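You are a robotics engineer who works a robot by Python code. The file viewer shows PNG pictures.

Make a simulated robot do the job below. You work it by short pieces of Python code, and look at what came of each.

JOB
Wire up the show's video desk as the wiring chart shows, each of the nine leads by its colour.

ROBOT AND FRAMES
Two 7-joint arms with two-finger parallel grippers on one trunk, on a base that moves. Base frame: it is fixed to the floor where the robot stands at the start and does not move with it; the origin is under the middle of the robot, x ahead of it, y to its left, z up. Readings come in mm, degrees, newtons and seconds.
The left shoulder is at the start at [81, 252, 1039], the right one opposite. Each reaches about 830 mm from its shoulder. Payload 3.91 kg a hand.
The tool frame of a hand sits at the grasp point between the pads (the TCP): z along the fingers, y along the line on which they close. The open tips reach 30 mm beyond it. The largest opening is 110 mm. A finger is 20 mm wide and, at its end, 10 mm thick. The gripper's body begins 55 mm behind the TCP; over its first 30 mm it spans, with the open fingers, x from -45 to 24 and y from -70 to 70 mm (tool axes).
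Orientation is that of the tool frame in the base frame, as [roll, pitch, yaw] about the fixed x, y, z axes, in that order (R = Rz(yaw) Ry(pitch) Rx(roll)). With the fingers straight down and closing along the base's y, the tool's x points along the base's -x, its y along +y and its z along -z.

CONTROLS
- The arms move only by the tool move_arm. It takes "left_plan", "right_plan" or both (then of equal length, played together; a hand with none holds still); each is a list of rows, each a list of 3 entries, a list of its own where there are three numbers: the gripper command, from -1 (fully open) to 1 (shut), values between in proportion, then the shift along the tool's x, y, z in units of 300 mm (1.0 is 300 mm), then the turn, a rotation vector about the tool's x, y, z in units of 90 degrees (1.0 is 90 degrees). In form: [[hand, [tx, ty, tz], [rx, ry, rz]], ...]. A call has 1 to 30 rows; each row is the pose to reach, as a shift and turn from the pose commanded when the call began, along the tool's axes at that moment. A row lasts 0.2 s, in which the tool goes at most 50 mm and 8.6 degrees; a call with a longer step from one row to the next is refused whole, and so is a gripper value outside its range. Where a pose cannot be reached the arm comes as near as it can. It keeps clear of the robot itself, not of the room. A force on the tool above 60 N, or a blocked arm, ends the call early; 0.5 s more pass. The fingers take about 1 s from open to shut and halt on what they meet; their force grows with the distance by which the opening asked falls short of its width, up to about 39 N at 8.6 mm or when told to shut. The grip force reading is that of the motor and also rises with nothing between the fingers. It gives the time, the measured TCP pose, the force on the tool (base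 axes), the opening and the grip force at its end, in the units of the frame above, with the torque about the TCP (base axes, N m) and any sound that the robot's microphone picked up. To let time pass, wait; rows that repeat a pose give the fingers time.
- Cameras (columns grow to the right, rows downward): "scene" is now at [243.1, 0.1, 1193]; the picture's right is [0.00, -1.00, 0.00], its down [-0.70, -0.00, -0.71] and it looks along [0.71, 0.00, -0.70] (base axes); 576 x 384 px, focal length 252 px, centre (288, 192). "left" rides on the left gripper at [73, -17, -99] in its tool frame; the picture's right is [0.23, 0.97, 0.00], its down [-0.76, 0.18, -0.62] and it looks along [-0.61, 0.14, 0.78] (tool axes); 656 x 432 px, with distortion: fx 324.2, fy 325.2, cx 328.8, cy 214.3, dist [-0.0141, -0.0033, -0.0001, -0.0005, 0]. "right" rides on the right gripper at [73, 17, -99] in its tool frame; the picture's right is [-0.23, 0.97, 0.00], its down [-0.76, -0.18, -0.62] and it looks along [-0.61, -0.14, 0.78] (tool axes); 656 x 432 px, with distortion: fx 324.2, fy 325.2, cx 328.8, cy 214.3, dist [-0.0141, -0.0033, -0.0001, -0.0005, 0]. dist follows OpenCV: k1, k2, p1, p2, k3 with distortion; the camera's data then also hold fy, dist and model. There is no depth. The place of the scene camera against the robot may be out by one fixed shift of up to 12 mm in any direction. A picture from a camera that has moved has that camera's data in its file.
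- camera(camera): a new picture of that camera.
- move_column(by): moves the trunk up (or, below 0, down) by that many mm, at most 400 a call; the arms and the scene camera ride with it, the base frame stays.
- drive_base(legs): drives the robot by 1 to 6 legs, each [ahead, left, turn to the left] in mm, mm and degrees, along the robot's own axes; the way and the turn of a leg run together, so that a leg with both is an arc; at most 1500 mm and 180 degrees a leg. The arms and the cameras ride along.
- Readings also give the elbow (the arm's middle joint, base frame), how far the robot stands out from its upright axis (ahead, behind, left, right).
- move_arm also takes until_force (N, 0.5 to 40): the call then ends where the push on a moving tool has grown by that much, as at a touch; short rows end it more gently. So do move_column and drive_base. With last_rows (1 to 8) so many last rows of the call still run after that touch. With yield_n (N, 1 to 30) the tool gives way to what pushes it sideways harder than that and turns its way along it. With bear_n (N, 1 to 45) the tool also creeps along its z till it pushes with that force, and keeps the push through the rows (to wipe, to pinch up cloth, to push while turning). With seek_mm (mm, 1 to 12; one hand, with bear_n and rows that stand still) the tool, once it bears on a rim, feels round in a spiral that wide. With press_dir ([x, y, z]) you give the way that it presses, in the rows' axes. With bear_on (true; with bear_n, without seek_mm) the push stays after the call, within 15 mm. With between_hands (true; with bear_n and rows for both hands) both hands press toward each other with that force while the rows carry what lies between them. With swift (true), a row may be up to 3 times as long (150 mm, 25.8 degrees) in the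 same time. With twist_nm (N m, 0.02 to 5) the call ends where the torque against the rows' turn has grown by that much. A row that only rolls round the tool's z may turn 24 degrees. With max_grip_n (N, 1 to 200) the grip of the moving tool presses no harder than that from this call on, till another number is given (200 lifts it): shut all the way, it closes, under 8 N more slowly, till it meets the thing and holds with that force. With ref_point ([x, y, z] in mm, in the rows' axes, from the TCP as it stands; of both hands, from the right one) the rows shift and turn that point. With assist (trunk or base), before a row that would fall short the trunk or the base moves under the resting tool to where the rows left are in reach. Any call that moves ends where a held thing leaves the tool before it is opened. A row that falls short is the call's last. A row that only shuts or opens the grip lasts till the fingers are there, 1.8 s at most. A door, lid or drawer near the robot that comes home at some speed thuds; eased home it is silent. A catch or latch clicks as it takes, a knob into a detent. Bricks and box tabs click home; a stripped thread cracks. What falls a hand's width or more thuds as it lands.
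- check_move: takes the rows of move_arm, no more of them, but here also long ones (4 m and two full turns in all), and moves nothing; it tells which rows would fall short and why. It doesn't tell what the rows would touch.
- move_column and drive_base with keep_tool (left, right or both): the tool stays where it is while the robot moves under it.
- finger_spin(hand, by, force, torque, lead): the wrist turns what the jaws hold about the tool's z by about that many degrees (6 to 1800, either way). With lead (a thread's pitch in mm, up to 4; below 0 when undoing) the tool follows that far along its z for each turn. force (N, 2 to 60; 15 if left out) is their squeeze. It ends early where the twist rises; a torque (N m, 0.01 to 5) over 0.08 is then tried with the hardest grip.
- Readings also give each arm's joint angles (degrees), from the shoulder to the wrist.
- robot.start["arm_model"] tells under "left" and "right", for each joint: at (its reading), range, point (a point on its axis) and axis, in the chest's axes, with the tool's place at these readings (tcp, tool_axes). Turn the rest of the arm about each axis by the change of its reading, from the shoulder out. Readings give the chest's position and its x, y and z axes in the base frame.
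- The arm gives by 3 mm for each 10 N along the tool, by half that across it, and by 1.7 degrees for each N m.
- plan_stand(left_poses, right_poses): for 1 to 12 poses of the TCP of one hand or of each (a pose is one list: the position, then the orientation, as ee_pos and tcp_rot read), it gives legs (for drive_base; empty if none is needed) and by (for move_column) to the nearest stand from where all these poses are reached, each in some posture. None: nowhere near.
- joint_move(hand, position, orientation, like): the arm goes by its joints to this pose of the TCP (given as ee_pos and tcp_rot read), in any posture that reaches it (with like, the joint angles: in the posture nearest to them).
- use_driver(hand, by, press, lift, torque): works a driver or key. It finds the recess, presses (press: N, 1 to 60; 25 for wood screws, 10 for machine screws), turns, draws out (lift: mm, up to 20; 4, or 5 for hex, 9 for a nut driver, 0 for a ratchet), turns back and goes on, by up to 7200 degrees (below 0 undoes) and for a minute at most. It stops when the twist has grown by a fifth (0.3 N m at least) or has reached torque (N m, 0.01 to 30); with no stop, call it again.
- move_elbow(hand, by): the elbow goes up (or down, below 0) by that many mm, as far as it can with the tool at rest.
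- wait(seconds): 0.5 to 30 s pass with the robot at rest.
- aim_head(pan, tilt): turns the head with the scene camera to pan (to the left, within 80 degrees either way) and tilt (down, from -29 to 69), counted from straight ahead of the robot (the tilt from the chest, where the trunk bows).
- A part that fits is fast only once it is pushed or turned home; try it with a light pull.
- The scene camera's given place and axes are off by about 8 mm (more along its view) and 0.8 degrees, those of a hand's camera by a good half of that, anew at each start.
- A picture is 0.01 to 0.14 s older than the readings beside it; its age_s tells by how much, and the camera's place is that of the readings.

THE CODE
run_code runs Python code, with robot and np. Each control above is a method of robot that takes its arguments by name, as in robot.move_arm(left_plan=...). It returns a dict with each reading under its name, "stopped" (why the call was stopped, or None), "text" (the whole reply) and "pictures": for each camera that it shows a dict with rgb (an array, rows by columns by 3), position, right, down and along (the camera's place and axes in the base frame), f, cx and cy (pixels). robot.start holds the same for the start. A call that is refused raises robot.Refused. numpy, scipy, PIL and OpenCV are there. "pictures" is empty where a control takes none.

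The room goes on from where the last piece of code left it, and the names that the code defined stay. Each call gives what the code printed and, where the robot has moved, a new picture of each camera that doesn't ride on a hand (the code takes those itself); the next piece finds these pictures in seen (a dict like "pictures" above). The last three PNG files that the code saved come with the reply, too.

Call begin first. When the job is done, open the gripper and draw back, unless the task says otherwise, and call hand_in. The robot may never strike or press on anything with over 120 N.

Request:
begin()

```text
The code runs in /workdir/runs/start0.
time: 0.0
left_ee_pos: [544.9, 249.4, 1045.2]
left_tcp_rot: [179.9, 0.0, -180.0]
left_ft_force: [1.5, 0.4, 0.5]
left_wrist_torque: [-0.04, 0.01, 0.01]
left_width: 110.3
left_gripper_force: 0.1
left_joint angles: [134.9, 40.1, -72.2, 87.8, 98.5, -115.2, 51.0]
left_elbow: [346.2, 444.3, 1101.0]
right_ee_pos: [339.9, -133.7, 1085.8]
right_tcp_rot: [179.9, 0.1, 180.0]
right_ft_force: [0.3, -0.1, -0.4]
right_wrist_torque: [0.02, -0.02, 0.02]
right_width: 110.0
right_gripper_force: 0.2
right_joint angles: [138.5, 31.7, -58.4, 120.5, -56.2, 115.2, -79.8]
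right_elbow: [363.0, -403.1, 1131.0]
trunk travel left (down, up): [-300.0, 214.0]
robot x, y, heading: [1.5, 2.1, 0.2]
stands out: [596.0, 316.0, 521.0, 480.0]
chest position: [64.1, 0.1, 1050.9]
chest axes: [[0.8328, 0.0, -0.5536], [0.0, 1.0, 0.0], [0.5536, 0.0, 0.8328]]
head pan, tilt: [0.0, 44.4]
at 0 s; pictures: scene
```

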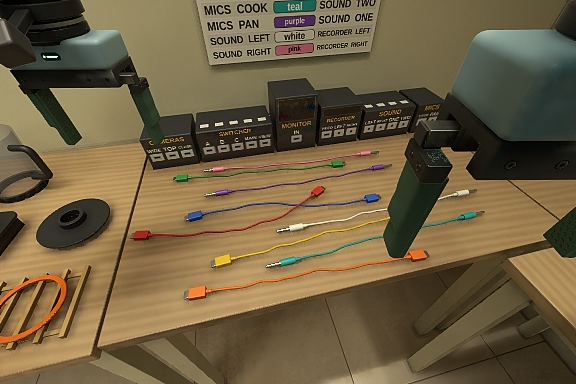

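```python
import numpy as np, cv2, json
from PIL import Image
print(robot.start.keys())
print(robot.start['arm_model'])
def save(p,name,scale=1):
    im=Image.fromarray(p['rgb'])
    if scale!=1: im=im.resize((int(im.width*scale),int(im.height*scale)),Image.LANCZOS)
    im.save(name)
r=robot.aim_head(pan=0,tilt=15)
print(r['text'])
p=robot.camera(camera='scene')['pictures']['scene']; save(p,'s.png',2)
print({k:v for k,v in p.items() if k!='rgb'})
p=robot.camera(camera='left')['pictures']['left']; save(p,'l.png',1.5)
print({k:v for k,v in p.items() if k!='rgb'})
p=robot.camera(camera='right')['pictures']['right']; save(p,'r.png',1.5)
```

```text
dict_keys(['stopped', 'text', 'time', 'left_ee_pos', 'left_tcp_rot', 'left_ft_force', 'left_wrist_torque', 'left_width', 'left_gripper_force', 'left_joint angles', 'left_elbow', 'right_ee_pos', 'right_tcp_rot', 'right_ft_force', 'right_wrist_torque', 'right_width', 'right_gripper_force', 'right_joint angles', 'right_elbow', 'trunk travel left (down, up)', 'robot x, y, heading', 'stands out', 'chest position', 'chest axes', 'head pan, tilt', 'pictures', 'arm_model'])
{'left': {'at': [134.88, 40.07, -72.19, 87.77, 98.47, -115.17, 50.98], 'range': [[-66.0, 170.0], [-23.0, 147.0], [-147.0, 147.0], [2.0, 144.0], [-164.0, 164.0], [-115.0, 115.0], [-172.0, 172.0]], 'point': [[20.0, 182.0, 0.0], [20.0, 252.0, 0.0], [74.1, 316.3, 53.9], [207.0, 444.4, 199.2], [246.5, 395.4, 280.5], [296.5, 248.6, 420.4], [327.0, 248.5, 374.5]], 'axis': [[0.0, -1.0, 0.0], [-0.7057, 0.0, 0.7085], [-0.5422, -0.6437, -0.54], [0.8113, -0.234, -0.5357], [-0.2394, 0.703, -0.6697], [-0.647, -0.6298, -0.4298], [-0.5534, 0.0001, 0.8329]], 'slides': [False, False, False, False, False, False, False], 'tcp': [401.7, 248.5, 262.1], 'tool_axes': [[-0.8329, -0.0002, -0.5534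], [-0.0001, 1.0, -0.0002], [0.5534, -0.0001, -0.8329]]}, 'right': {'at': [138.49, 31.7, -58.41, 120.47, -56.25, 115.16, -79.82], 'range': [[-66.0, 170.0], [-23.0, 147.0], [-147.0, 147.0], [2.0, 144.0], [-164.0, 164.0], [-115.0, 115.0], [-172.0, 172.0]], 'point': [[20.0, -182.0, 0.0], [20.0, -252.0, 0.0], [76.3, -304.5, 63.6], [204.8, -405.1, 232.5], [181.7, -320.1, 285.4], [104.8, -134.0, 340.8], [135.3, -134.0, 295.0]], 'axis': [[0.0, -1.0, 0.0], [0.7488, 0.0, -0.6628], [0.5639, -0.5255, 0.6371], [-0.8203, -0.4457, 0.3585], [-0.3683, 0.8911, 0.2651], [-0.8196, -0.1766, -0.5451], [0.5538, -0.0005, -0.8326]], 'slides': [False, False, False, False, False, False, False], 'tcp': [210.0, -134.1, 182.6], 'tool_axes': [[-0.8326, 0.0003, -0.5538], [0.0005, 1.0, -0.0003], [0.5538, -0.0005, -0.8326]]}}
time: 1.3
left_ee_pos: [544.9, 249.4, 1045.2]
left_tcp_rot: [179.9, 0.0, -180.0]
left_ft_force: [-0.7, 0.7, -1.1]
left_wrist_torque: [-0.02, 0.01, 0.03]
left_width: 110.3
left_gripper_force: 0.1
left_joint angles: [134.9, 40.1, -72.2, 87.8, 98.5, -115.2, 51.0]
left_elbow: [346.2, 444.3, 1101.0]
right_ee_pos: [339.9, -133.6, 1085.8]
right_tcp_rot: [179.9, 0.1, 180.0]
right_ft_force: [-0.3, 0.2, -0.1]
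right_wrist_torque: [-0.01, 0.01, 0.04]
right_width: 110.0
right_gripper_force: 0.1
right_joint angles: [138.5, 31.7, -58.4, 120.5, -56.2, 115.2, -79.8]
right_elbow: [363.0, -403.1, 1131.0]
trunk travel left (down, up): [-300.0, 214.0]
robot x, y, heading: [1.5, 2.1, 0.2]
stands out: [596.0, 316.0, 521.0, 480.0]
chest position: [64.1, 0.1, 1050.9]
chest axes: [[0.8328, 0.0, -0.5536], [0.0, 1.0, 0.0], [0.5536, 0.0, 0.8328]]
head pan, tilt: [0.0, 14.9]
{'position': array([2.6040e+02, 1.0000e-01, 1.2491e+03]), 'right': array([ 7.e-04, -1.e+00,  0.e+00]), 'down': array([-2.573e-01, -2.000e-04, -9.663e-01]), 'along': array([ 9.663e-01,  7.000e-04, -2.573e-01]), 'f': 252.3, 'cx': 288.0, 'cy': 192.0, 'age_s': 0.043}
{'position': array([ 468.7,  230.6, 1144.5]), 'right': array([-2.279e-01,  9.737e-01,  7.000e-04]), 'down': array([0.7616, 0.1778, 0.6232]), 'along': array([ 0.6067,  0.1426, -0.7821]), 'f': 324.2, 'cx': 328.8, 'cy': 214.3, 'fy': 325.2, 'dist': array([-0.0141, -0.0033, -0.0001, -0.0005,  0.    ]), 'model': 'radial', 'age_s': 0.044}
at 1 s; pictures: scene, s.png, l.png, r.png
```

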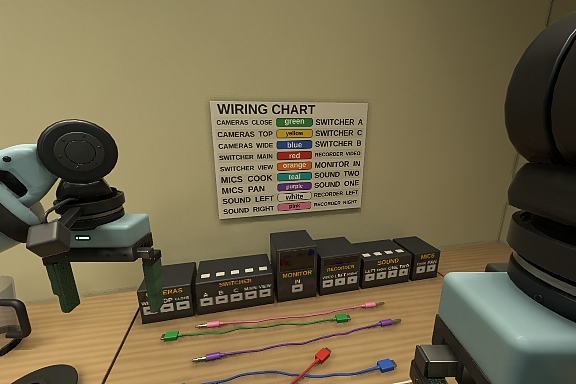

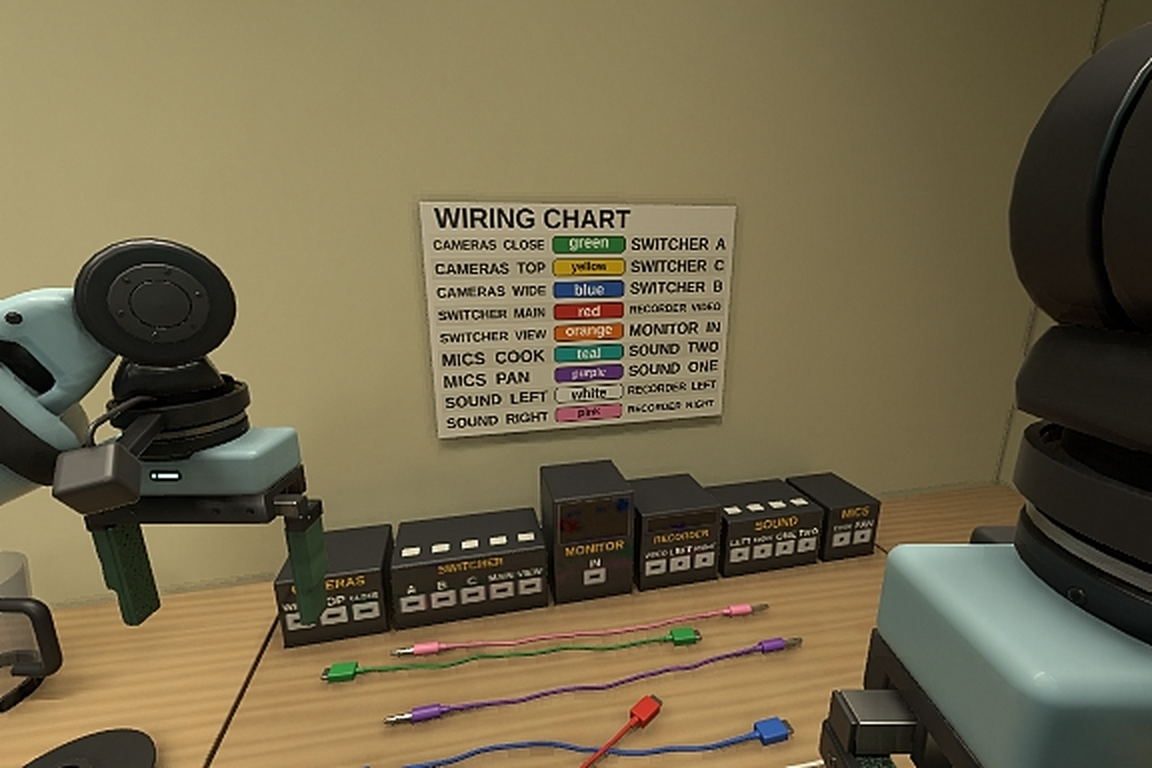

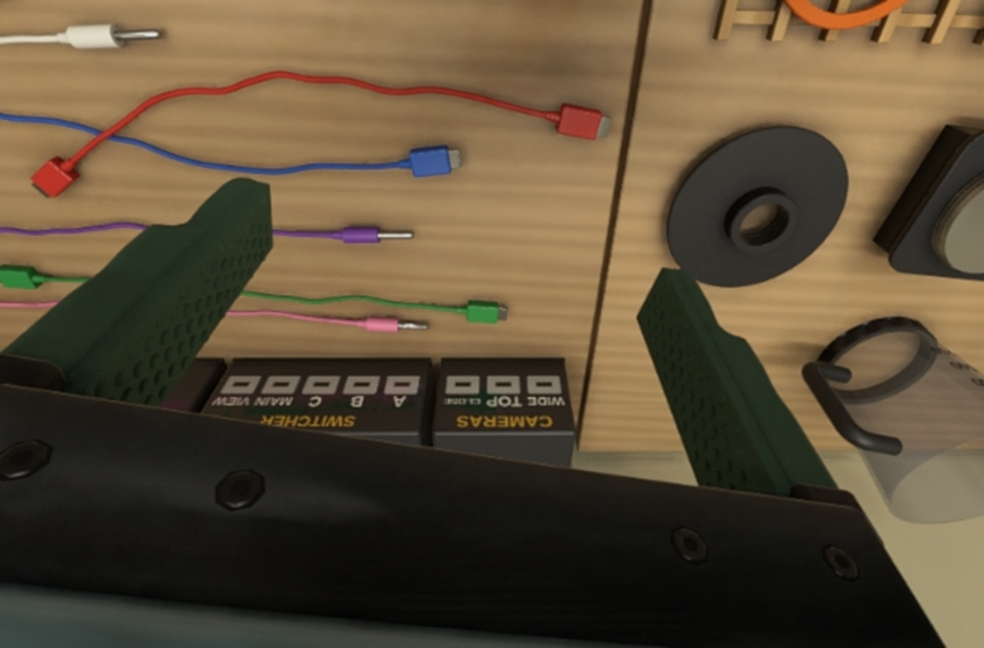

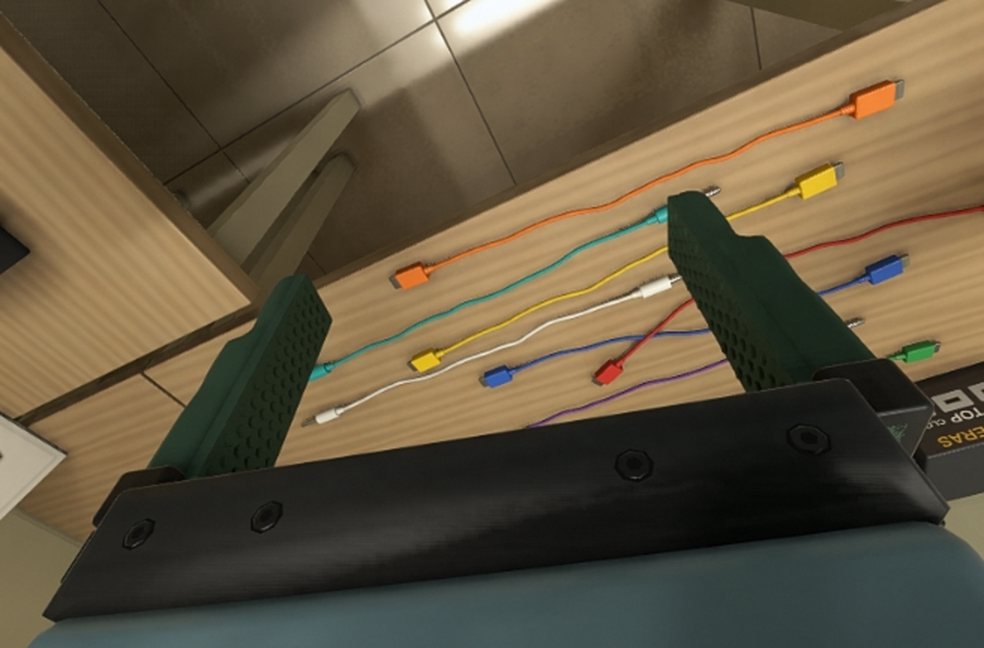

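```python
from scipy.spatial.transform import Rotation as Rot
np.set_printoptions(precision=2,suppress=True,linewidth=160)
S={'r':robot.start}
def upd(r):
    S['r']=r; return r
def Rm(e): return Rot.from_euler('xyz',e,degrees=True).as_matrix()
def eul(R): return Rot.from_matrix(R).as_euler('xyz',degrees=True)
def pose(h):
    r=S['r']; return np.array(r[h+'_ee_pos'],float), Rm(r[h+'_tcp_rot'])
def cam(name):
    r=robot.camera(camera=name)
    S['rc']=r
    return r['pictures'][name]
def Kd(p):
    K=np.array([[p['f'],0,p['cx']],[0,p.get('fy',p['f']),p['cy']],[0,0,1.]])
    d=np.array(p.get('dist',np.zeros(5)),float)
    return K,d
def Rc(p):
    M=np.array([p['right'],p['down'],p['along']],float).T
    u,_,vt=np.linalg.svd(M); return u@vt
def ray(p,uv):
    K,d=Kd(p)
    x=cv2.undistortPoints(np.array([[uv]],float),K,d)[0,0]
    v=Rc(p)@np.array([x[0],x[1],1.]); return np.array(p['position'],float), v/np.linalg.norm(v)
def onz(p,uv,z):
    o,v=ray(p,uv); return o+v*(z-o[2])/v[2]
def onplane(p,uv,P0,n):
    o,v=ray(p,uv); return o+v*((np.array(P0)-o)@n)/(v@n)
def proj(p,X):
    K,d=Kd(p); X=np.atleast_2d(np.array(X,float))
    Xc=(X-np.array(p['position']))@Rc(p)
    uv,_=cv2.projectPoints(Xc,np.zeros(3),np.zeros(3),K,d); return uv[:,0,:].squeeze()
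def tri(obs):
    A=np.zeros((3,3));b=np.zeros(3)
    for p,uv in obs:
        o,v=ray(p,uv); M=np.eye(3)-np.outer(v,v); A+=M;b+=M@o
    X=np.linalg.solve(A,b)
    return X,[np.round(proj(p,X)-np.array(uv),1) for p,uv in obs]
pl=cam('left'); pr=cam('right'); ps=cam('scene')
print(S['rc'].keys()); print(S['rc']['text'])
# orange right plug, blue left plug, green left plug
print(tri([(pl,(431/1.5,161/1.5)),(pr,(884/1.5,269/1.5))]))
print(tri([(pl,(483/1.5,311/1.5)),(pr,(920/1.5,351/1.5)),(ps,(341/2,671/2))]))
print(tri([(pl,(54/1.5,177/1.5)),(pr,(608/1.5,371/1.5)),(ps,(646/2,711/2))]))
print(tri([(pl,(461/1.5,383/1.5)),(ps,(367/2,610/2))]))
print(tri([(pl,(241/1.5,384/1.5)),(ps,(530/2,586/2))]))
```

```text
dict_keys(['stopped', 'text', 'taken', 'pictures'])
taken
(array([617.16, 214.83, 764.25]), [array([-0.1,  0.2]), array([ 0.1, -0.1])])
(array([753.52, 285.7 , 763.01]), [array([-1. , -0.5]), array([-2. ,  0.8]), array([-2.1,  0.2])])
(array([692.18, -75.81, 772.35]), [array([ 1.1, -0.9]), array([0.5, 0.6]), array([ 0.6, -0.1])])
(array([841.52, 283.05, 778.42]), [array([ 0.2, -0.3]), array([ 0.1, -0.2])])
(array([869.57,  64.15, 798.48]), [array([ 0.9, -2. ]), array([ 0.2, -1.2])])
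at 1 s; pictures: none, as the robot has not moved
```

```python
CMD={h:pose(h) for h in ('left','right')}
GR={'left':-1.0,'right':-1.0}
def gcmd(w): return float(np.clip(1-2*w/110.0,-1,1))
def rows_to(P0,R0,wps,g,step=40,astep=7.5):
    rows=[];Pa,Ra=P0,R0
    for (P,R) in wps:
        P=np.array(P,float)
        rv=Rot.from_matrix(Ra.T@R).as_rotvec()
        n=max(1,int(np.ceil(max(np.linalg.norm(P-Pa)/step,np.degrees(np.linalg.norm(rv))/astep))))
        for i in range(1,n+1):
            t=i/n
            Pi=Pa+(P-Pa)*t; Ri=Ra@Rot.from_rotvec(rv*t).as_matrix()
            rows.append((Pi,Ri))
        Pa,Ra=P,R
    return rows
def mkrows(P0,R0,poses,g):
    return [[float(g),list(map(float,R0.T@(P-P0)/300)),list(map(float,Rot.from_matrix(R0.T@R).as_rotvec()/(np.pi/2)))] for P,R in poses]
def brief(r,h):
    print(h,'pos',np.array(r[h+'_ee_pos']),'rot',np.array(r[h+'_tcp_rot']),'F',np.array(r[h+'_ft_force']),'w',r[h+'_width'],'g',r[h+'_gripper_force'],'| stop:',r['stopped'])
def extra(r):
    known=('time','left_','right_','trunk travel','robot x','stands out','chest ','head pan')
    return [l for l in r['text'].split('\n') if not l.startswith(known)]
def sync(h=None):
    for k in ([h] if h else ['left','right']): CMD[k]=pose(k)
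def goto(h,P=None,R=None,g=None,via=[],step=40,astep=7.5,hold=0,quiet=False,**kw):
    P0,R0=CMD[h]
    P=P0 if P is None else np.array(P,float); R=R0 if R is None else R
    if g is not None: GR[h]=g
    poses=rows_to(P0,R0,list(via)+[(P,R)],GR[h],step,astep)+[(P,R)]*hold
    while poses:
        ch,poses=poses[:30],poses[30:]
        P0,R0=CMD[h]
        r=upd(robot.move_arm(**{h+'_plan':mkrows(P0,R0,ch,GR[h])},**kw))
        Pm,Rmm=pose(h)
        ex=extra(r)
        if ex and not quiet: print(ex)
        if r['stopped'] or np.linalg.norm(Pm-ch[-1][0])>6:
            CMD[h]=(Pm,Rmm); print('!! short',np.linalg.norm(Pm-ch[-1][0]),ex if quiet else ''); break
        CMD[h]=ch[-1]
    if not quiet: brief(r,h)
    return r
def check(h,wps):
    P0,R0=CMD[h]
    r=robot.check_move(**{h+'_plan':mkrows(P0,R0,wps,GR[h])})
    return r['text']
Rdown=np.diag([-1.,1,-1])
def Rz(a): return Rot.from_euler('z',a,degrees=True).as_matrix()
def Ry(a): return Rot.from_euler('y',a,degrees=True).as_matrix()
def Rx(a): return Rot.from_euler('x',a,degrees=True).as_matrix()
def Rt(yaw,tilt,flip=False):
    # fingers lean forward (toward heading yaw) by tilt; flip: camera on the far side
    R=Rz(yaw)@Ry(-tilt)@Rdown
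    return R@Rz(180) if flip else R
print(Rt(0,30))
print(check('right',[(np.array([400,-400,1080.]),Rt(0,10))]))
r=goto('right',[400,-400,1080],Rt(0,10))
print(r['text'])
r=upd(robot.aim_head(pan=0,tilt=42))
ps=cam('scene'); save(ps,'s.png',2.5)
```

```text
[[-0.87  0.    0.5 ]
 [ 0.    1.    0.  ]
 [-0.5   0.   -0.87]]
every row is in reach
["right joints allow a turn about the tool's z of: [310.0, -30.0]"]
right pos [ 399.9 -403.2 1080. ] rot [-179.6    9.7 -179.9] F [-0.9  0.5  0.1] w 110.0 g 0.0 | stop: None
time: 3.3
left_ee_pos: [545.0, 249.8, 1045.1]
left_tcp_rot: [179.9, 0.0, -180.0]
left_ft_force: [0.1, -1.4, 0.6]
left_wrist_torque: [0.02, -0.01, 0.0]
left_width: 110.3
left_gripper_force: 0.1
left_joint angles: [134.5, 40.2, -72.3, 88.0, 98.3, -114.9, 51.0]
left_elbow: [346.9, 444.7, 1102.9]
right_ee_pos: [399.9, -403.2, 1080.0]
right_tcp_rot: [-179.6, 9.7, -179.9]
right_ft_force: [-0.9, 0.5, 0.1]
right_wrist_torque: [-0.01, 0.0, 0.02]
right_width: 110.0
right_gripper_force: 0.0
right_joint angles: [145.1, 76.2, -71.3, 115.0, -73.6, 115.9, -137.1]
right_elbow: [176.5, -565.9, 1091.6]
right joints allow a turn about the tool's z of: [310.0, -30.0]
trunk travel left (down, up): [-300.0, 214.0]
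robot x, y, heading: [1.5, 2.2, 0.2]
stands out: [596.0, 315.0, 522.0, 639.0]
chest position: [64.2, -0.7, 1054.0]
chest axes: [[0.8343, -0.0001, -0.5513], [0.0, 1.0, -0.0003], [0.5513, 0.0002, 0.8343]]
head pan, tilt: [0.0, 14.9]
at 5 s; pictures: scene, s.png
```

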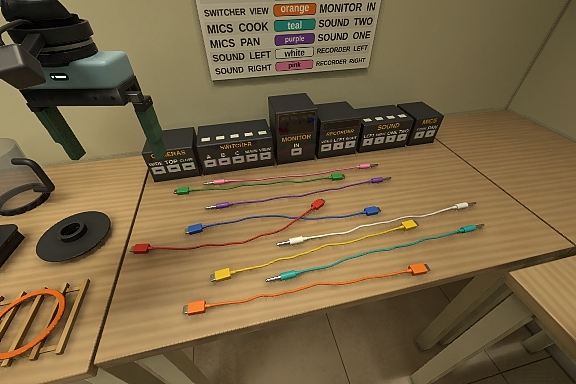

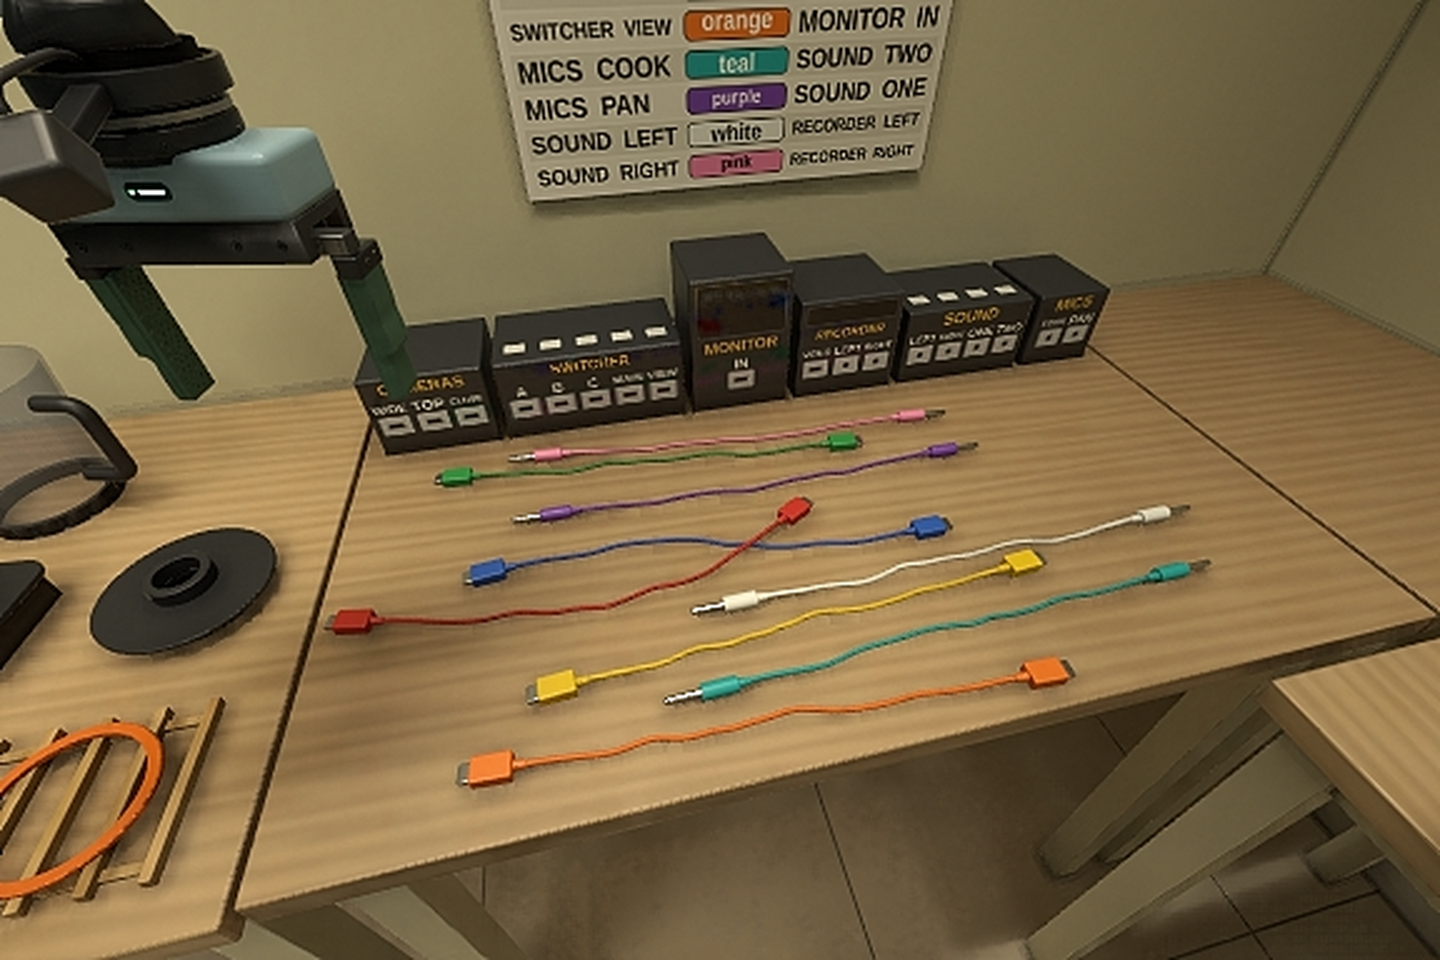

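```python
def ortho(p,z,x0,x1,y0,y1,s=1.0,grid=100):
    xs=np.arange(x1,x0,-1/s); ys=np.arange(y1,y0,-1/s)
    X,Y=np.meshgrid(xs,ys,indexing='ij')
    P=np.stack([X.ravel(),Y.ravel(),np.full(X.size,z)],1)
    uv=projv(p,P).reshape(X.shape+(2,)).astype(np.float32)
    im=cv2.remap(p['rgb'],uv[...,0],uv[...,1],cv2.INTER_CUBIC)
    im=np.ascontiguousarray(im)
    for x in np.arange(np.ceil(x0/grid)*grid,x1,grid):
        r_=int((x1-x)*s); cv2.line(im,(0,r_),(12,r_),(255,255,255),1); cv2.putText(im,str(int(x)),(14,r_+4),0,0.4,(255,255,255),1)
        for y in np.arange(np.ceil(y0/grid)*grid,y1,grid):
            cv2.drawMarker(im,(int((y1-y)*s),r_),(0,0,0),cv2.MARKER_CROSS,5)
    for y in np.arange(np.ceil(y0/grid)*grid,y1,grid):
        c=int((y1-y)*s); cv2.line(im,(c,0),(c,12),(255,255,255),1); cv2.putText(im,str(int(y)),(c-12,24),0,0.4,(255,255,255),1)
    return im
def projv(p,P):
    K,d=Kd(p); Xc=(np.atleast_2d(P)-np.array(p['position']))@Rc(p)
    z=np.where(Xc[:,2]>1,Xc[:,2],np.nan)
    x=Xc[:,0]/z;y=Xc[:,1]/z;r2=x*x+y*y
    k=1+d[0]*r2+d[1]*r2*r2
    xd=x*k+2*d[2]*x*y+d[3]*(r2+2*x*x); yd=y*k+d[2]*(r2+2*y*y)+2*d[3]*x*y
    out=np.stack([K[0,0]*xd+K[0,2],K[1,1]*yd+K[1,2]],1)
    out[(r2>4)|np.isnan(r2)]=-1e4
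    return out
Image.fromarray(ortho(ps,760,250,1150,-900,550,0.9)).save('o.png')
for uv in [(238,912),(1438,618),(1272,680),(388,452),(503,438),(690,413),(787,400),(1085,356)]:
    print(uv,onz(ps,np.array(uv)/2.5,757))
ps0=ps
upd(robot.aim_head(pan=-45,tilt=60)); p=cam('scene'); save(p,'s1.png',1.5)
upd(robot.aim_head(pan=20,tilt=69)); p=cam('scene'); save(p,'s2.png',1.5)
```

```text
(238, 912) [351.56 287.55 757.  ]
(1438, 618) [ 562.91 -605.99  757.  ]
(1272, 680) [ 504.93 -428.24  757.  ]
(388, 452) [782.46 366.93 757.  ]
(503, 438) [807.47 246.39 757.  ]
(690, 413) [855.6   36.21 757.  ]
(787, 400) [882.58 -81.29 757.  ]
(1085, 356) [ 985.56 -489.34  757.  ]
at 8 s; pictures: scene, o.png, s1.png, s2.png
```

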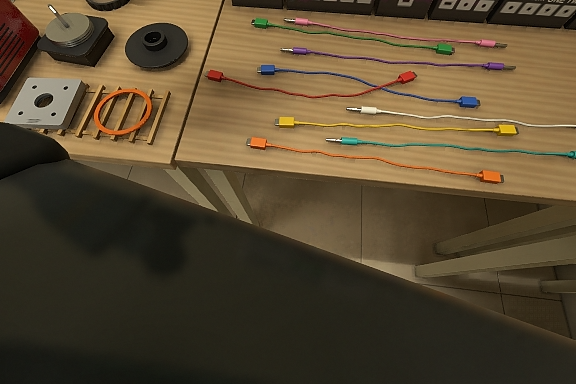

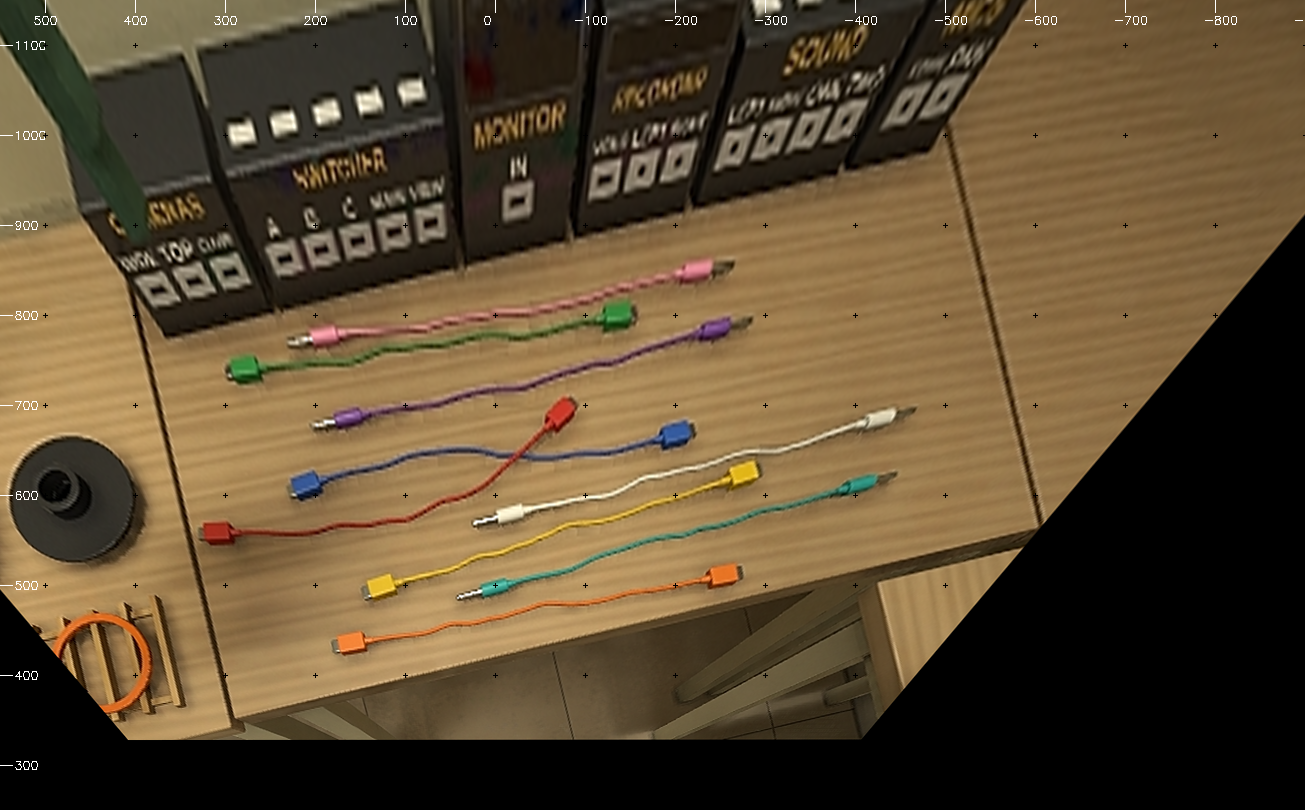

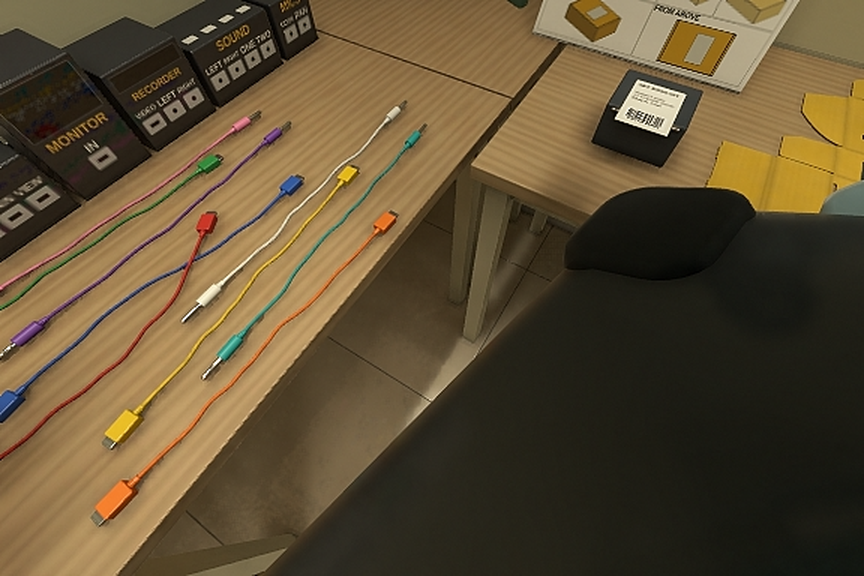

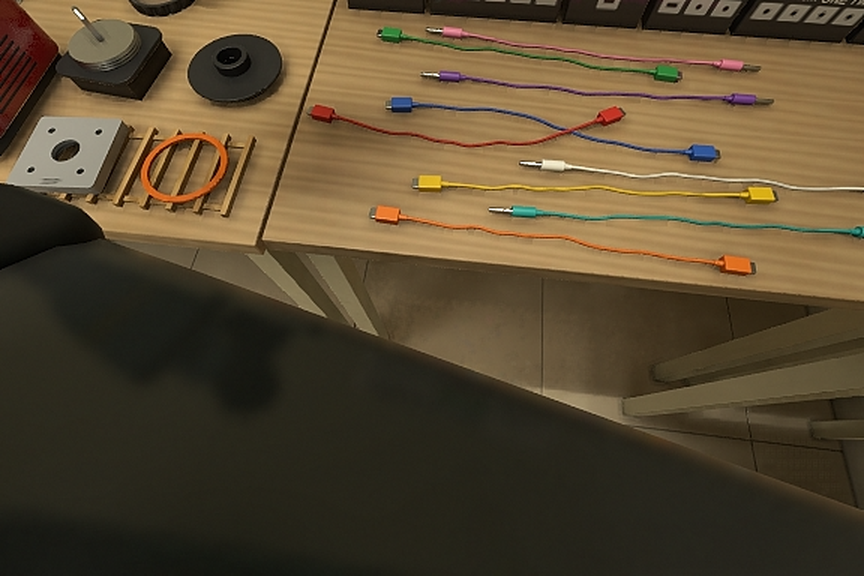

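```python
upd(robot.aim_head(pan=-45,tilt=60)); pA=cam('scene')
print(tri([(ps0,(1272/2.5,680/2.5)),(pA,(471/1.5,166/1.5))]))
upd(robot.aim_head(pan=-60,tilt=35)); pB=cam('scene'); save(pB,'s1.png',1.5)
pr=cam('right'); save(pr,'r.png',1.5)
upd(robot.aim_head(pan=60,tilt=35)); pC=cam('scene'); save(pC,'s2.png',1.5)
```

```text
(array([ 565.92, -530.47,  642.29]), [array([-1.9,  2.4]), array([ 0.1, -2.5])])
at 13 s; pictures: scene, s1.png, r.png, s2.png
```

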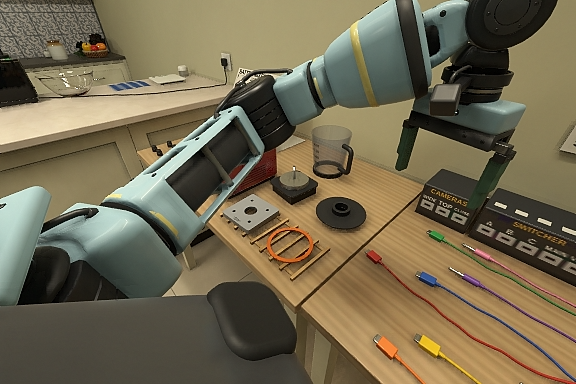

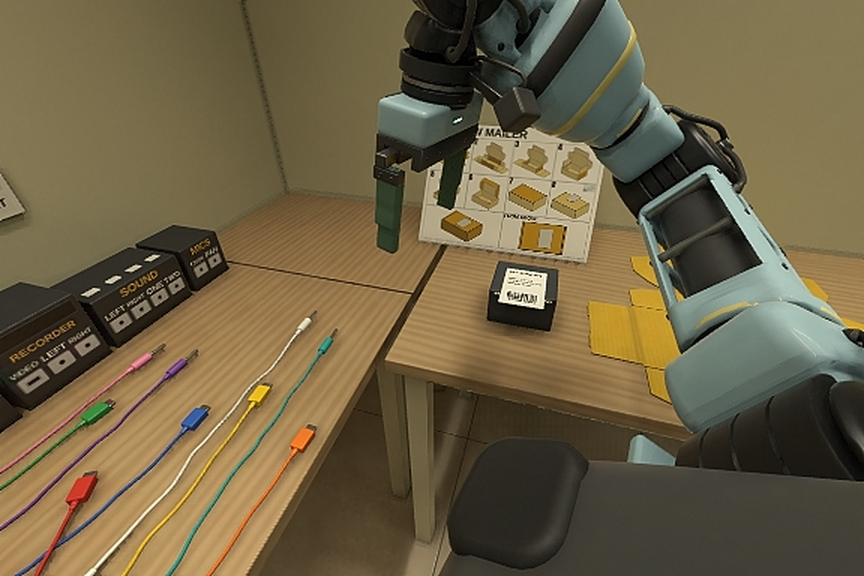

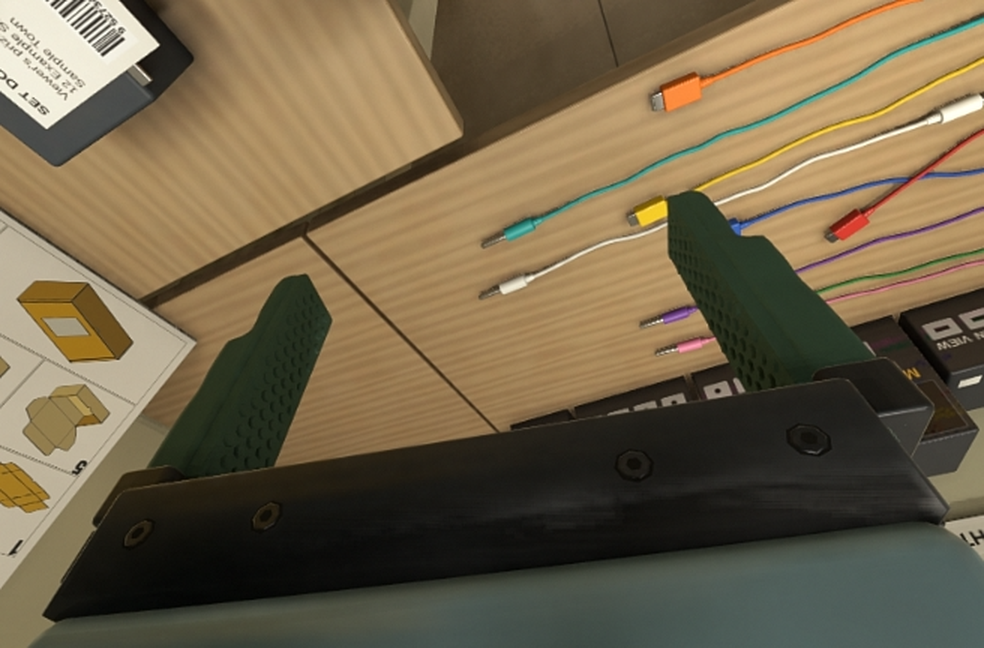

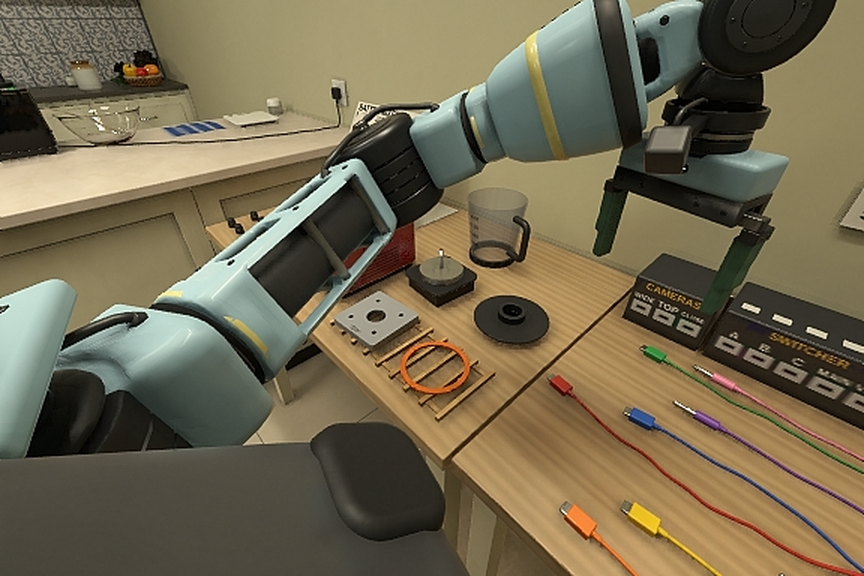

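```python
upd(robot.aim_head(pan=0,tilt=42))
r=upd(robot.drive_base(legs=[[0,0,13.1],[60,-130,0]])); print(r['text']); sync()
ps=cam('scene'); save(ps,'s.png',2)
```

```text
time: 17.8
left_ee_pos: [561.2, 252.9, 1045.2]
left_tcp_rot: [-180.0, 0.0, -166.9]
left_ft_force: [-0.5, 0.5, -0.5]
left_wrist_torque: [-0.03, -0.02, -0.05]
left_width: 110.3
left_gripper_force: 0.1
left_joint angles: [134.5, 40.2, -72.3, 87.9, 98.3, -114.9, 51.0]
left_elbow: [321.3, 399.6, 1104.7]
right_ee_pos: [566.8, -414.7, 1079.4]
right_tcp_rot: [-179.6, 9.8, -166.7]
right_ft_force: [-0.8, 0.5, -0.1]
right_wrist_torque: [0.0, 0.01, 0.0]
right_width: 110.0
right_gripper_force: 0.0
right_joint angles: [145.1, 76.1, -71.3, 115.1, -73.6, 115.9, -136.9]
right_elbow: [388.8, -625.3, 1089.9]
trunk travel left (down, up): [-303.0, 211.0]
robot x, y, heading: [86.9, -113.6, 13.3]
stands out: [596.0, 315.0, 522.0, 638.0]
chest position: [148.7, -98.4, 1051.8]
chest axes: [[0.813, 0.1886, -0.5509], [-0.2266, 0.974, -0.001], [0.5364, 0.1256, 0.8346]]
head pan, tilt: [-0.1, 42.0]
at 18 s; pictures: scene, s.png
```

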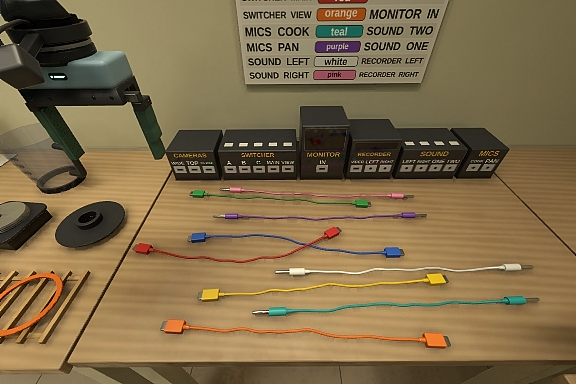

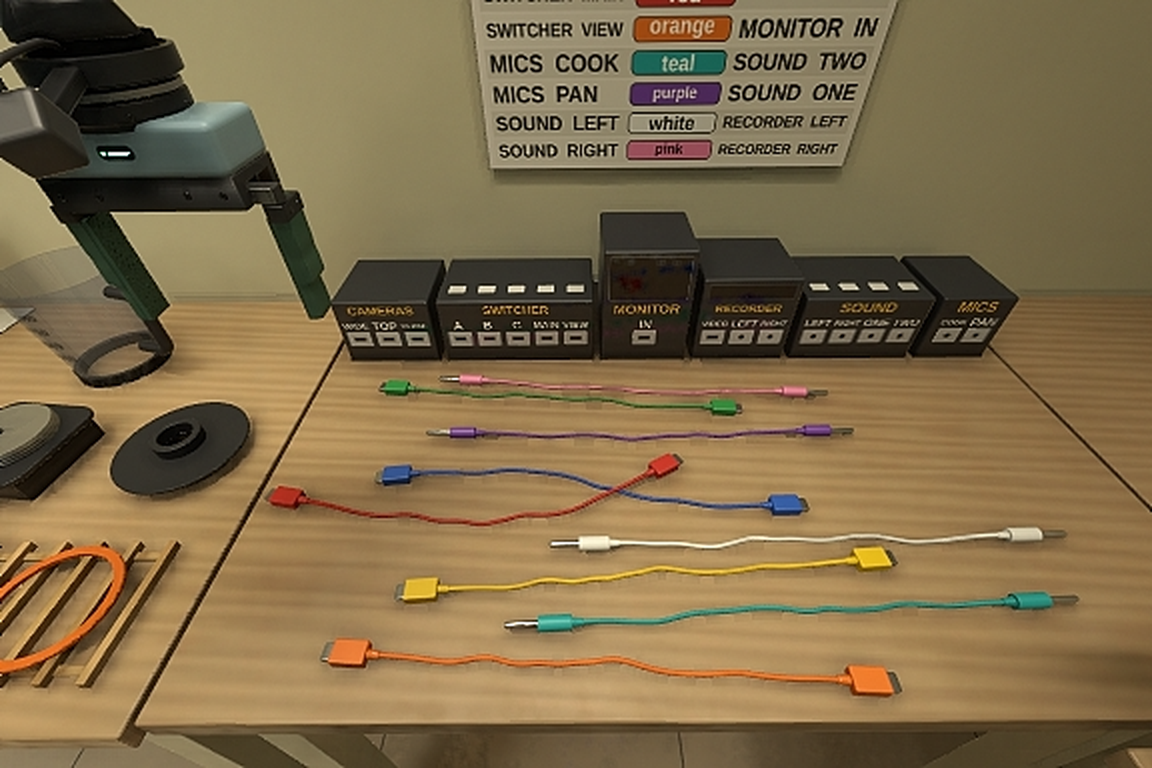

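```python
A0=13.3
RD=Rz(-A0)   # base -> desk
def pose(h,r=None):
    r=r or S['r']; return RD@np.array(r[h+'_ee_pos'],float), RD@Rm(r[h+'_tcp_rot'])
def force(h,r=None):
    r=r or S['r']; return RD@np.array(r[h+'_ft_force'],float)
def todesk(p):
    p=dict(p)
    for k in ('position','right','down','along'): p[k]=RD@np.array(p[k],float)
    return p
def cam(name):
    p=todesk(robot.camera(camera=name)['pictures'][name])
    p['name']=name
    if name!='scene': p['tcp']=pose(name)
    return p
def ypr(R,flip=False):
    # yaw, tilt, roll of a tool pose
    M=R@Rdown.T; e=Rot.from_matrix(M).as_euler('ZYX',degrees=True); return np.array([e[0],-e[1],e[2]])
def brief(r,h):
    P,R=pose(h,r)
    print(h,'pos',P,'ytr',ypr(R),'F',force(h,r),'w',r[h+'_width'],'g',r[h+'_gripper_force'],'J',np.round(r[h+'_joint angles']).astype(int),'| stop:',r['stopped'])
def extra(r):
    known=('time','left_','right_','trunk travel','robot x','stands out','chest ','head pan','right joints allow','left joints allow')
    return [l for l in r['text'].split('\n') if not l.startswith(known)]
sync()
brief(S['r'],'left');brief(S['r'],'right')
ps=cam('scene')
Image.fromarray(ortho(ps,760,380,1000,-800,300,1.2)).save('o.png')
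for h,P,R in [('left',(826,150,815),Rt(0,25)),('left',(826,-250,815),Rt(0,25)),('right',(826,-680,815),Rt(0,25)),('right',(826,-250,815),Rt(0,25)),
              ('left',(800,100,790),Rt(90,25)),('left',(780,-330,790),Rt(-90,25)),('right',(790,0,790),Rt(90,25)),('right',(780,-430,790),Rt(-90,25))]:
    print(h,P,ypr(R),check(h,[(np.array(P,float),R)]))
```

```text
left pos [ 604.33  117.01 1045.2 ] ytr [-0.2 -0.  -0. ] F [-0.37  0.6  -0.5 ] w 110.3 g 0.1 J [ 134   40  -72   88   98 -115   51] | stop: None
right pos [ 456.2  -533.97 1079.4 ] ytr [ 0.   9.8 -0.4] F [-0.66  0.67 -0.1 ] w 110.0 g 0.0 J [ 145   76  -71  115  -74  116 -137] | stop: None
left (826, 150, 815) [ 0. 25.  0.] every row is in reach
left (826, -250, 815) [ 0. 25.  0.] left hand would fall short: row 1 (row 1: the arm would meet the robot's body; short by 116.0 mm and 6.0 degrees; no clear posture reaches the last pose from here; it does with the base 71.0 mm ahead and -71.0 to the left and the trunk moved by -150.0; with assist the robot looks for a place from which the rows are in reach)
right (826, -680, 815) [ 0. 25.  0.] right hand would fall short: row 1 (row 1: joint 7 at its end (1 is at the shoulder); short by 137.0 mm and 4.0 degrees; no clear posture reaches the last pose from here; it does with the base 100.0 mm ahead and 0.0 to the left; with assist the robot looks for a place from which the rows are in reach)
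right (826, -250, 815) [ 0. 25.  0.] every row is in reach
left (800, 100, 790) [90. 25.  0.] left hand would fall short: row 1 (row 1: the arm is stretched; short by 31.0 mm and 9.0 degrees; the last pose is in reach with the trunk moved by -150.0 mm; with assist the robot looks for a place from which the rows are in reach)
left (780, -330, 790) [-90.  25.  -0.] left hand would fall short: row 1 (row 1: the arm is stretched; short by 146.0 mm and 25.0 degrees; no clear posture reaches the last pose from here; it does with the base 200.0 mm ahead and 0.0 to the left; with assist the robot looks for a place from which the rows are in reach)
right (790, 0, 790) [90. 25.  0.] right hand would fall short: row 1 (row 1: joint 7 at its end (1 is at the shoulder); short by 290.0 mm and 39.0 degrees; no clear posture reaches the last pose from here; it does with the base 200.0 mm ahead and 0.0 to the left; with assist the robot looks for a place from which the rows are in reach)
right (780, -430, 790) [-90.  25.  -0.] right hand would fall short: row 1 (row 1: the arm is stretched; short by 5.0 mm and 1.0 degrees; the last pose is in reach with the trunk moved by -50.0 mm; with assist the robot looks for a place from which the rows are in reach)
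at 18 s; pictures: scene, o.png
```

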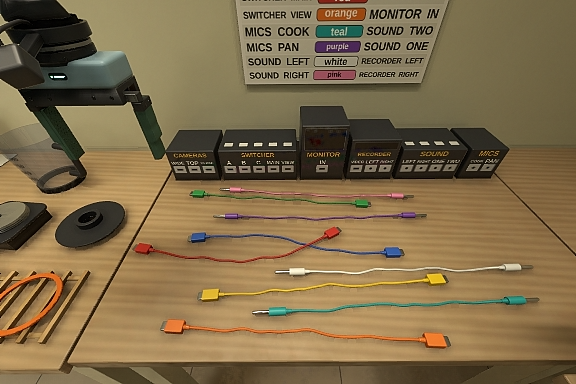

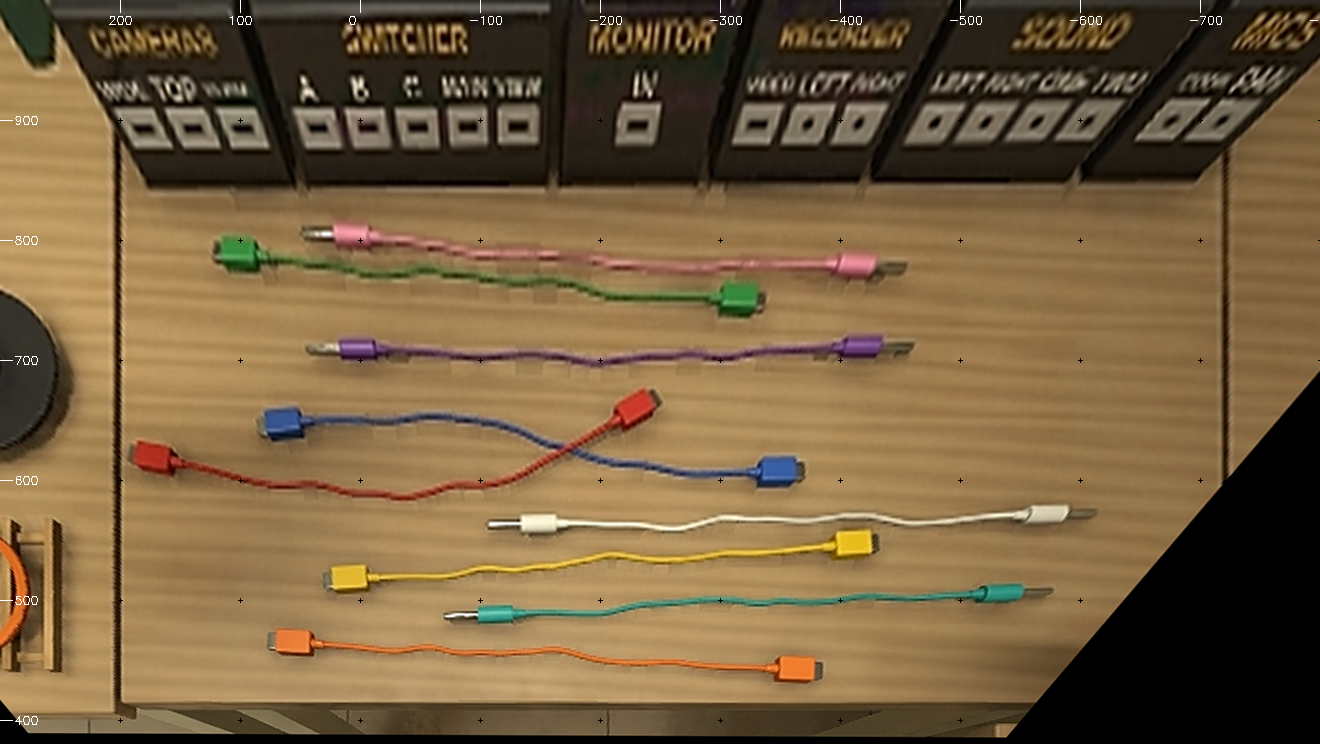

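```python
AM=robot.start['arm_model']
def chest(r=None):
    r=r or S['r']; return RD@np.array(r['chest position']), RD@np.array(r['chest axes']).T
def rodr(a,t):
    K=np.array([[0,-a[2],a[1]],[a[2],0,-a[0]],[-a[1],a[0],0]]); return np.eye(3)+np.sin(t)*K+(1-np.cos(t))*K@K
for h in AM:
    m=AM[h]; m['ax']=np.array(m['axis'])/np.linalg.norm(m['axis'],axis=1)[:,None]; m['pt']=np.array(m['point']); m['rg']=np.array(m['range'])
def fk(h,q,ch=None,jac=False):
    m=AM[h]; C,RC=ch or chest()
    R=RC.copy(); t=C.copy(); pts=[];axs=[]
    for i in range(7):
        pts.append(R@m['pt'][i]+t); axs.append(R@m['ax'][i])
        Ri=rodr(m['ax'][i],np.radians(q[i]-m['at'][i])); ti=m['pt'][i]-Ri@m['pt'][i]
        t=R@ti+t; R=R@Ri
    P=R@np.array(m['tcp'])+t; RT=R@np.array(m['tool_axes']).T
    if jac:
        J=np.array([np.r_[np.cross(a,P-p),a*200] for a,p in zip(axs,pts)]).T
        return P,RT,J,pts
    return P,RT,pts
def ik(h,P,R,q0,ch=None,it=80,margin=3):
    m=AM[h]; q=np.array(q0,float); lo=m['rg'][:,0]+margin; hi=m['rg'][:,1]-margin
    for k in range(it):
        p,r,J,_=fk(h,q,ch,True)
        e=np.r_[P-p,Rot.from_matrix(R@r.T).as_rotvec()*200]
        if np.linalg.norm(e)<0.3: break
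        if np.linalg.norm(e)>80: e*=80/np.linalg.norm(e)
        W=np.ones(7)
        for _ in range(3):
            Jw=J*W; dq=np.degrees(Jw.T@np.linalg.solve(Jw@Jw.T+100*np.eye(6),e))
            bad=((q<=lo+1e-6)&(dq<0))|((q>=hi-1e-6)&(dq>0))
            if not bad.any(): break
            W[bad]=0
        q=np.clip(q+dq,lo,hi)
    p,r,pts=fk(h,q,ch)
    return q,np.linalg.norm(np.r_[P-p,Rot.from_matrix(R@r.T).as_rotvec()*200]),pts
for h in AM:
    P,R,pts=fk(h,S['r'][h+'_joint angles']); print(h,P,pose(h)[0],ypr(R),np.array(pts)[[1,3,5]])
for P,R in [((300,330,1050),Rt(-90,10)),((330,300,1050),Rt(-100,0)),((400,250,1000),Rt(-120,0))]:
    print(check('left',[(np.array(P,float),R)]))
for P,R in [((300,-550,1050),Rt(90,10)),((400,-500,1000),Rt(120,0))]:
    print(check('right',[(np.array(P,float),R)]))
```

```text
left [ 603.25  117.25 1045.29] [ 604.33  117.01 1045.2 ] [-0.07  0.04 -0.07] [[ 139.66  121.96 1040.53]
 [ 406.16  314.08 1101.67]
 [ 603.1   117.55 1235.36]]
right [ 457.27 -534.02 1078.93] [ 456.2  -533.97 1079.4 ] [-0.1   9.84 -0.34] [[ 137.87 -382.04 1041.03]
 [ 233.16 -698.54 1090.  ]
 [ 424.83 -532.81 1266.13]]
every row is in reach
left hand would fall short: row 1 (row 1: joint 1, 6 at its end (1 is at the shoulder); short by 78.0 mm and 24.0 degrees; another posture of the arm reaches the last pose; with assist the robot looks for a place from which the rows are in reach)
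every row is in reach
right hand would fall short: row 1 (row 1: joint 6, 7 at its end (1 is at the shoulder); short by 94.0 mm and 53.0 degrees; another posture of the arm reaches the last pose; with assist the robot looks for a place from which the rows are in reach)
right hand would fall short: row 1 (row 1: joint 6, 7 at its end (1 is at the shoulder); short by 69.0 mm and 81.0 degrees; another posture of the arm reaches the last pose; with assist the robot looks for a place from which the rows are in reach)
at 18 s; pictures: scene
```

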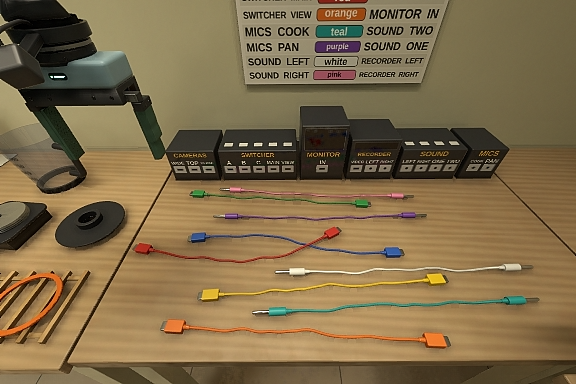

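```python
r=goto('left',[370,300,1030],Rt(-100,5))
pl=cam('left')
Image.fromarray(pl['rgb'][::-1,::-1]).resize((984,648),Image.LANCZOS).save('l.png')
```

```text
['left hand out of reach, approached as far as the arm can: row 13 (row 13: joint 1, 6 at its end (1 is at the shoulder); short by 5.0 mm and 1.0 degrees)']
!! short 26.437752937337255 
left pos [ 390.06  282.96 1032.5 ] ytr [-91.3   4.6  -0.3] F [ 0.6   0.78 -0.2 ] w 110.3 g 0.0 J [ 141   88  -72  124  116 -115  -48] | stop: None
at 21 s; pictures: scene, l.png
```

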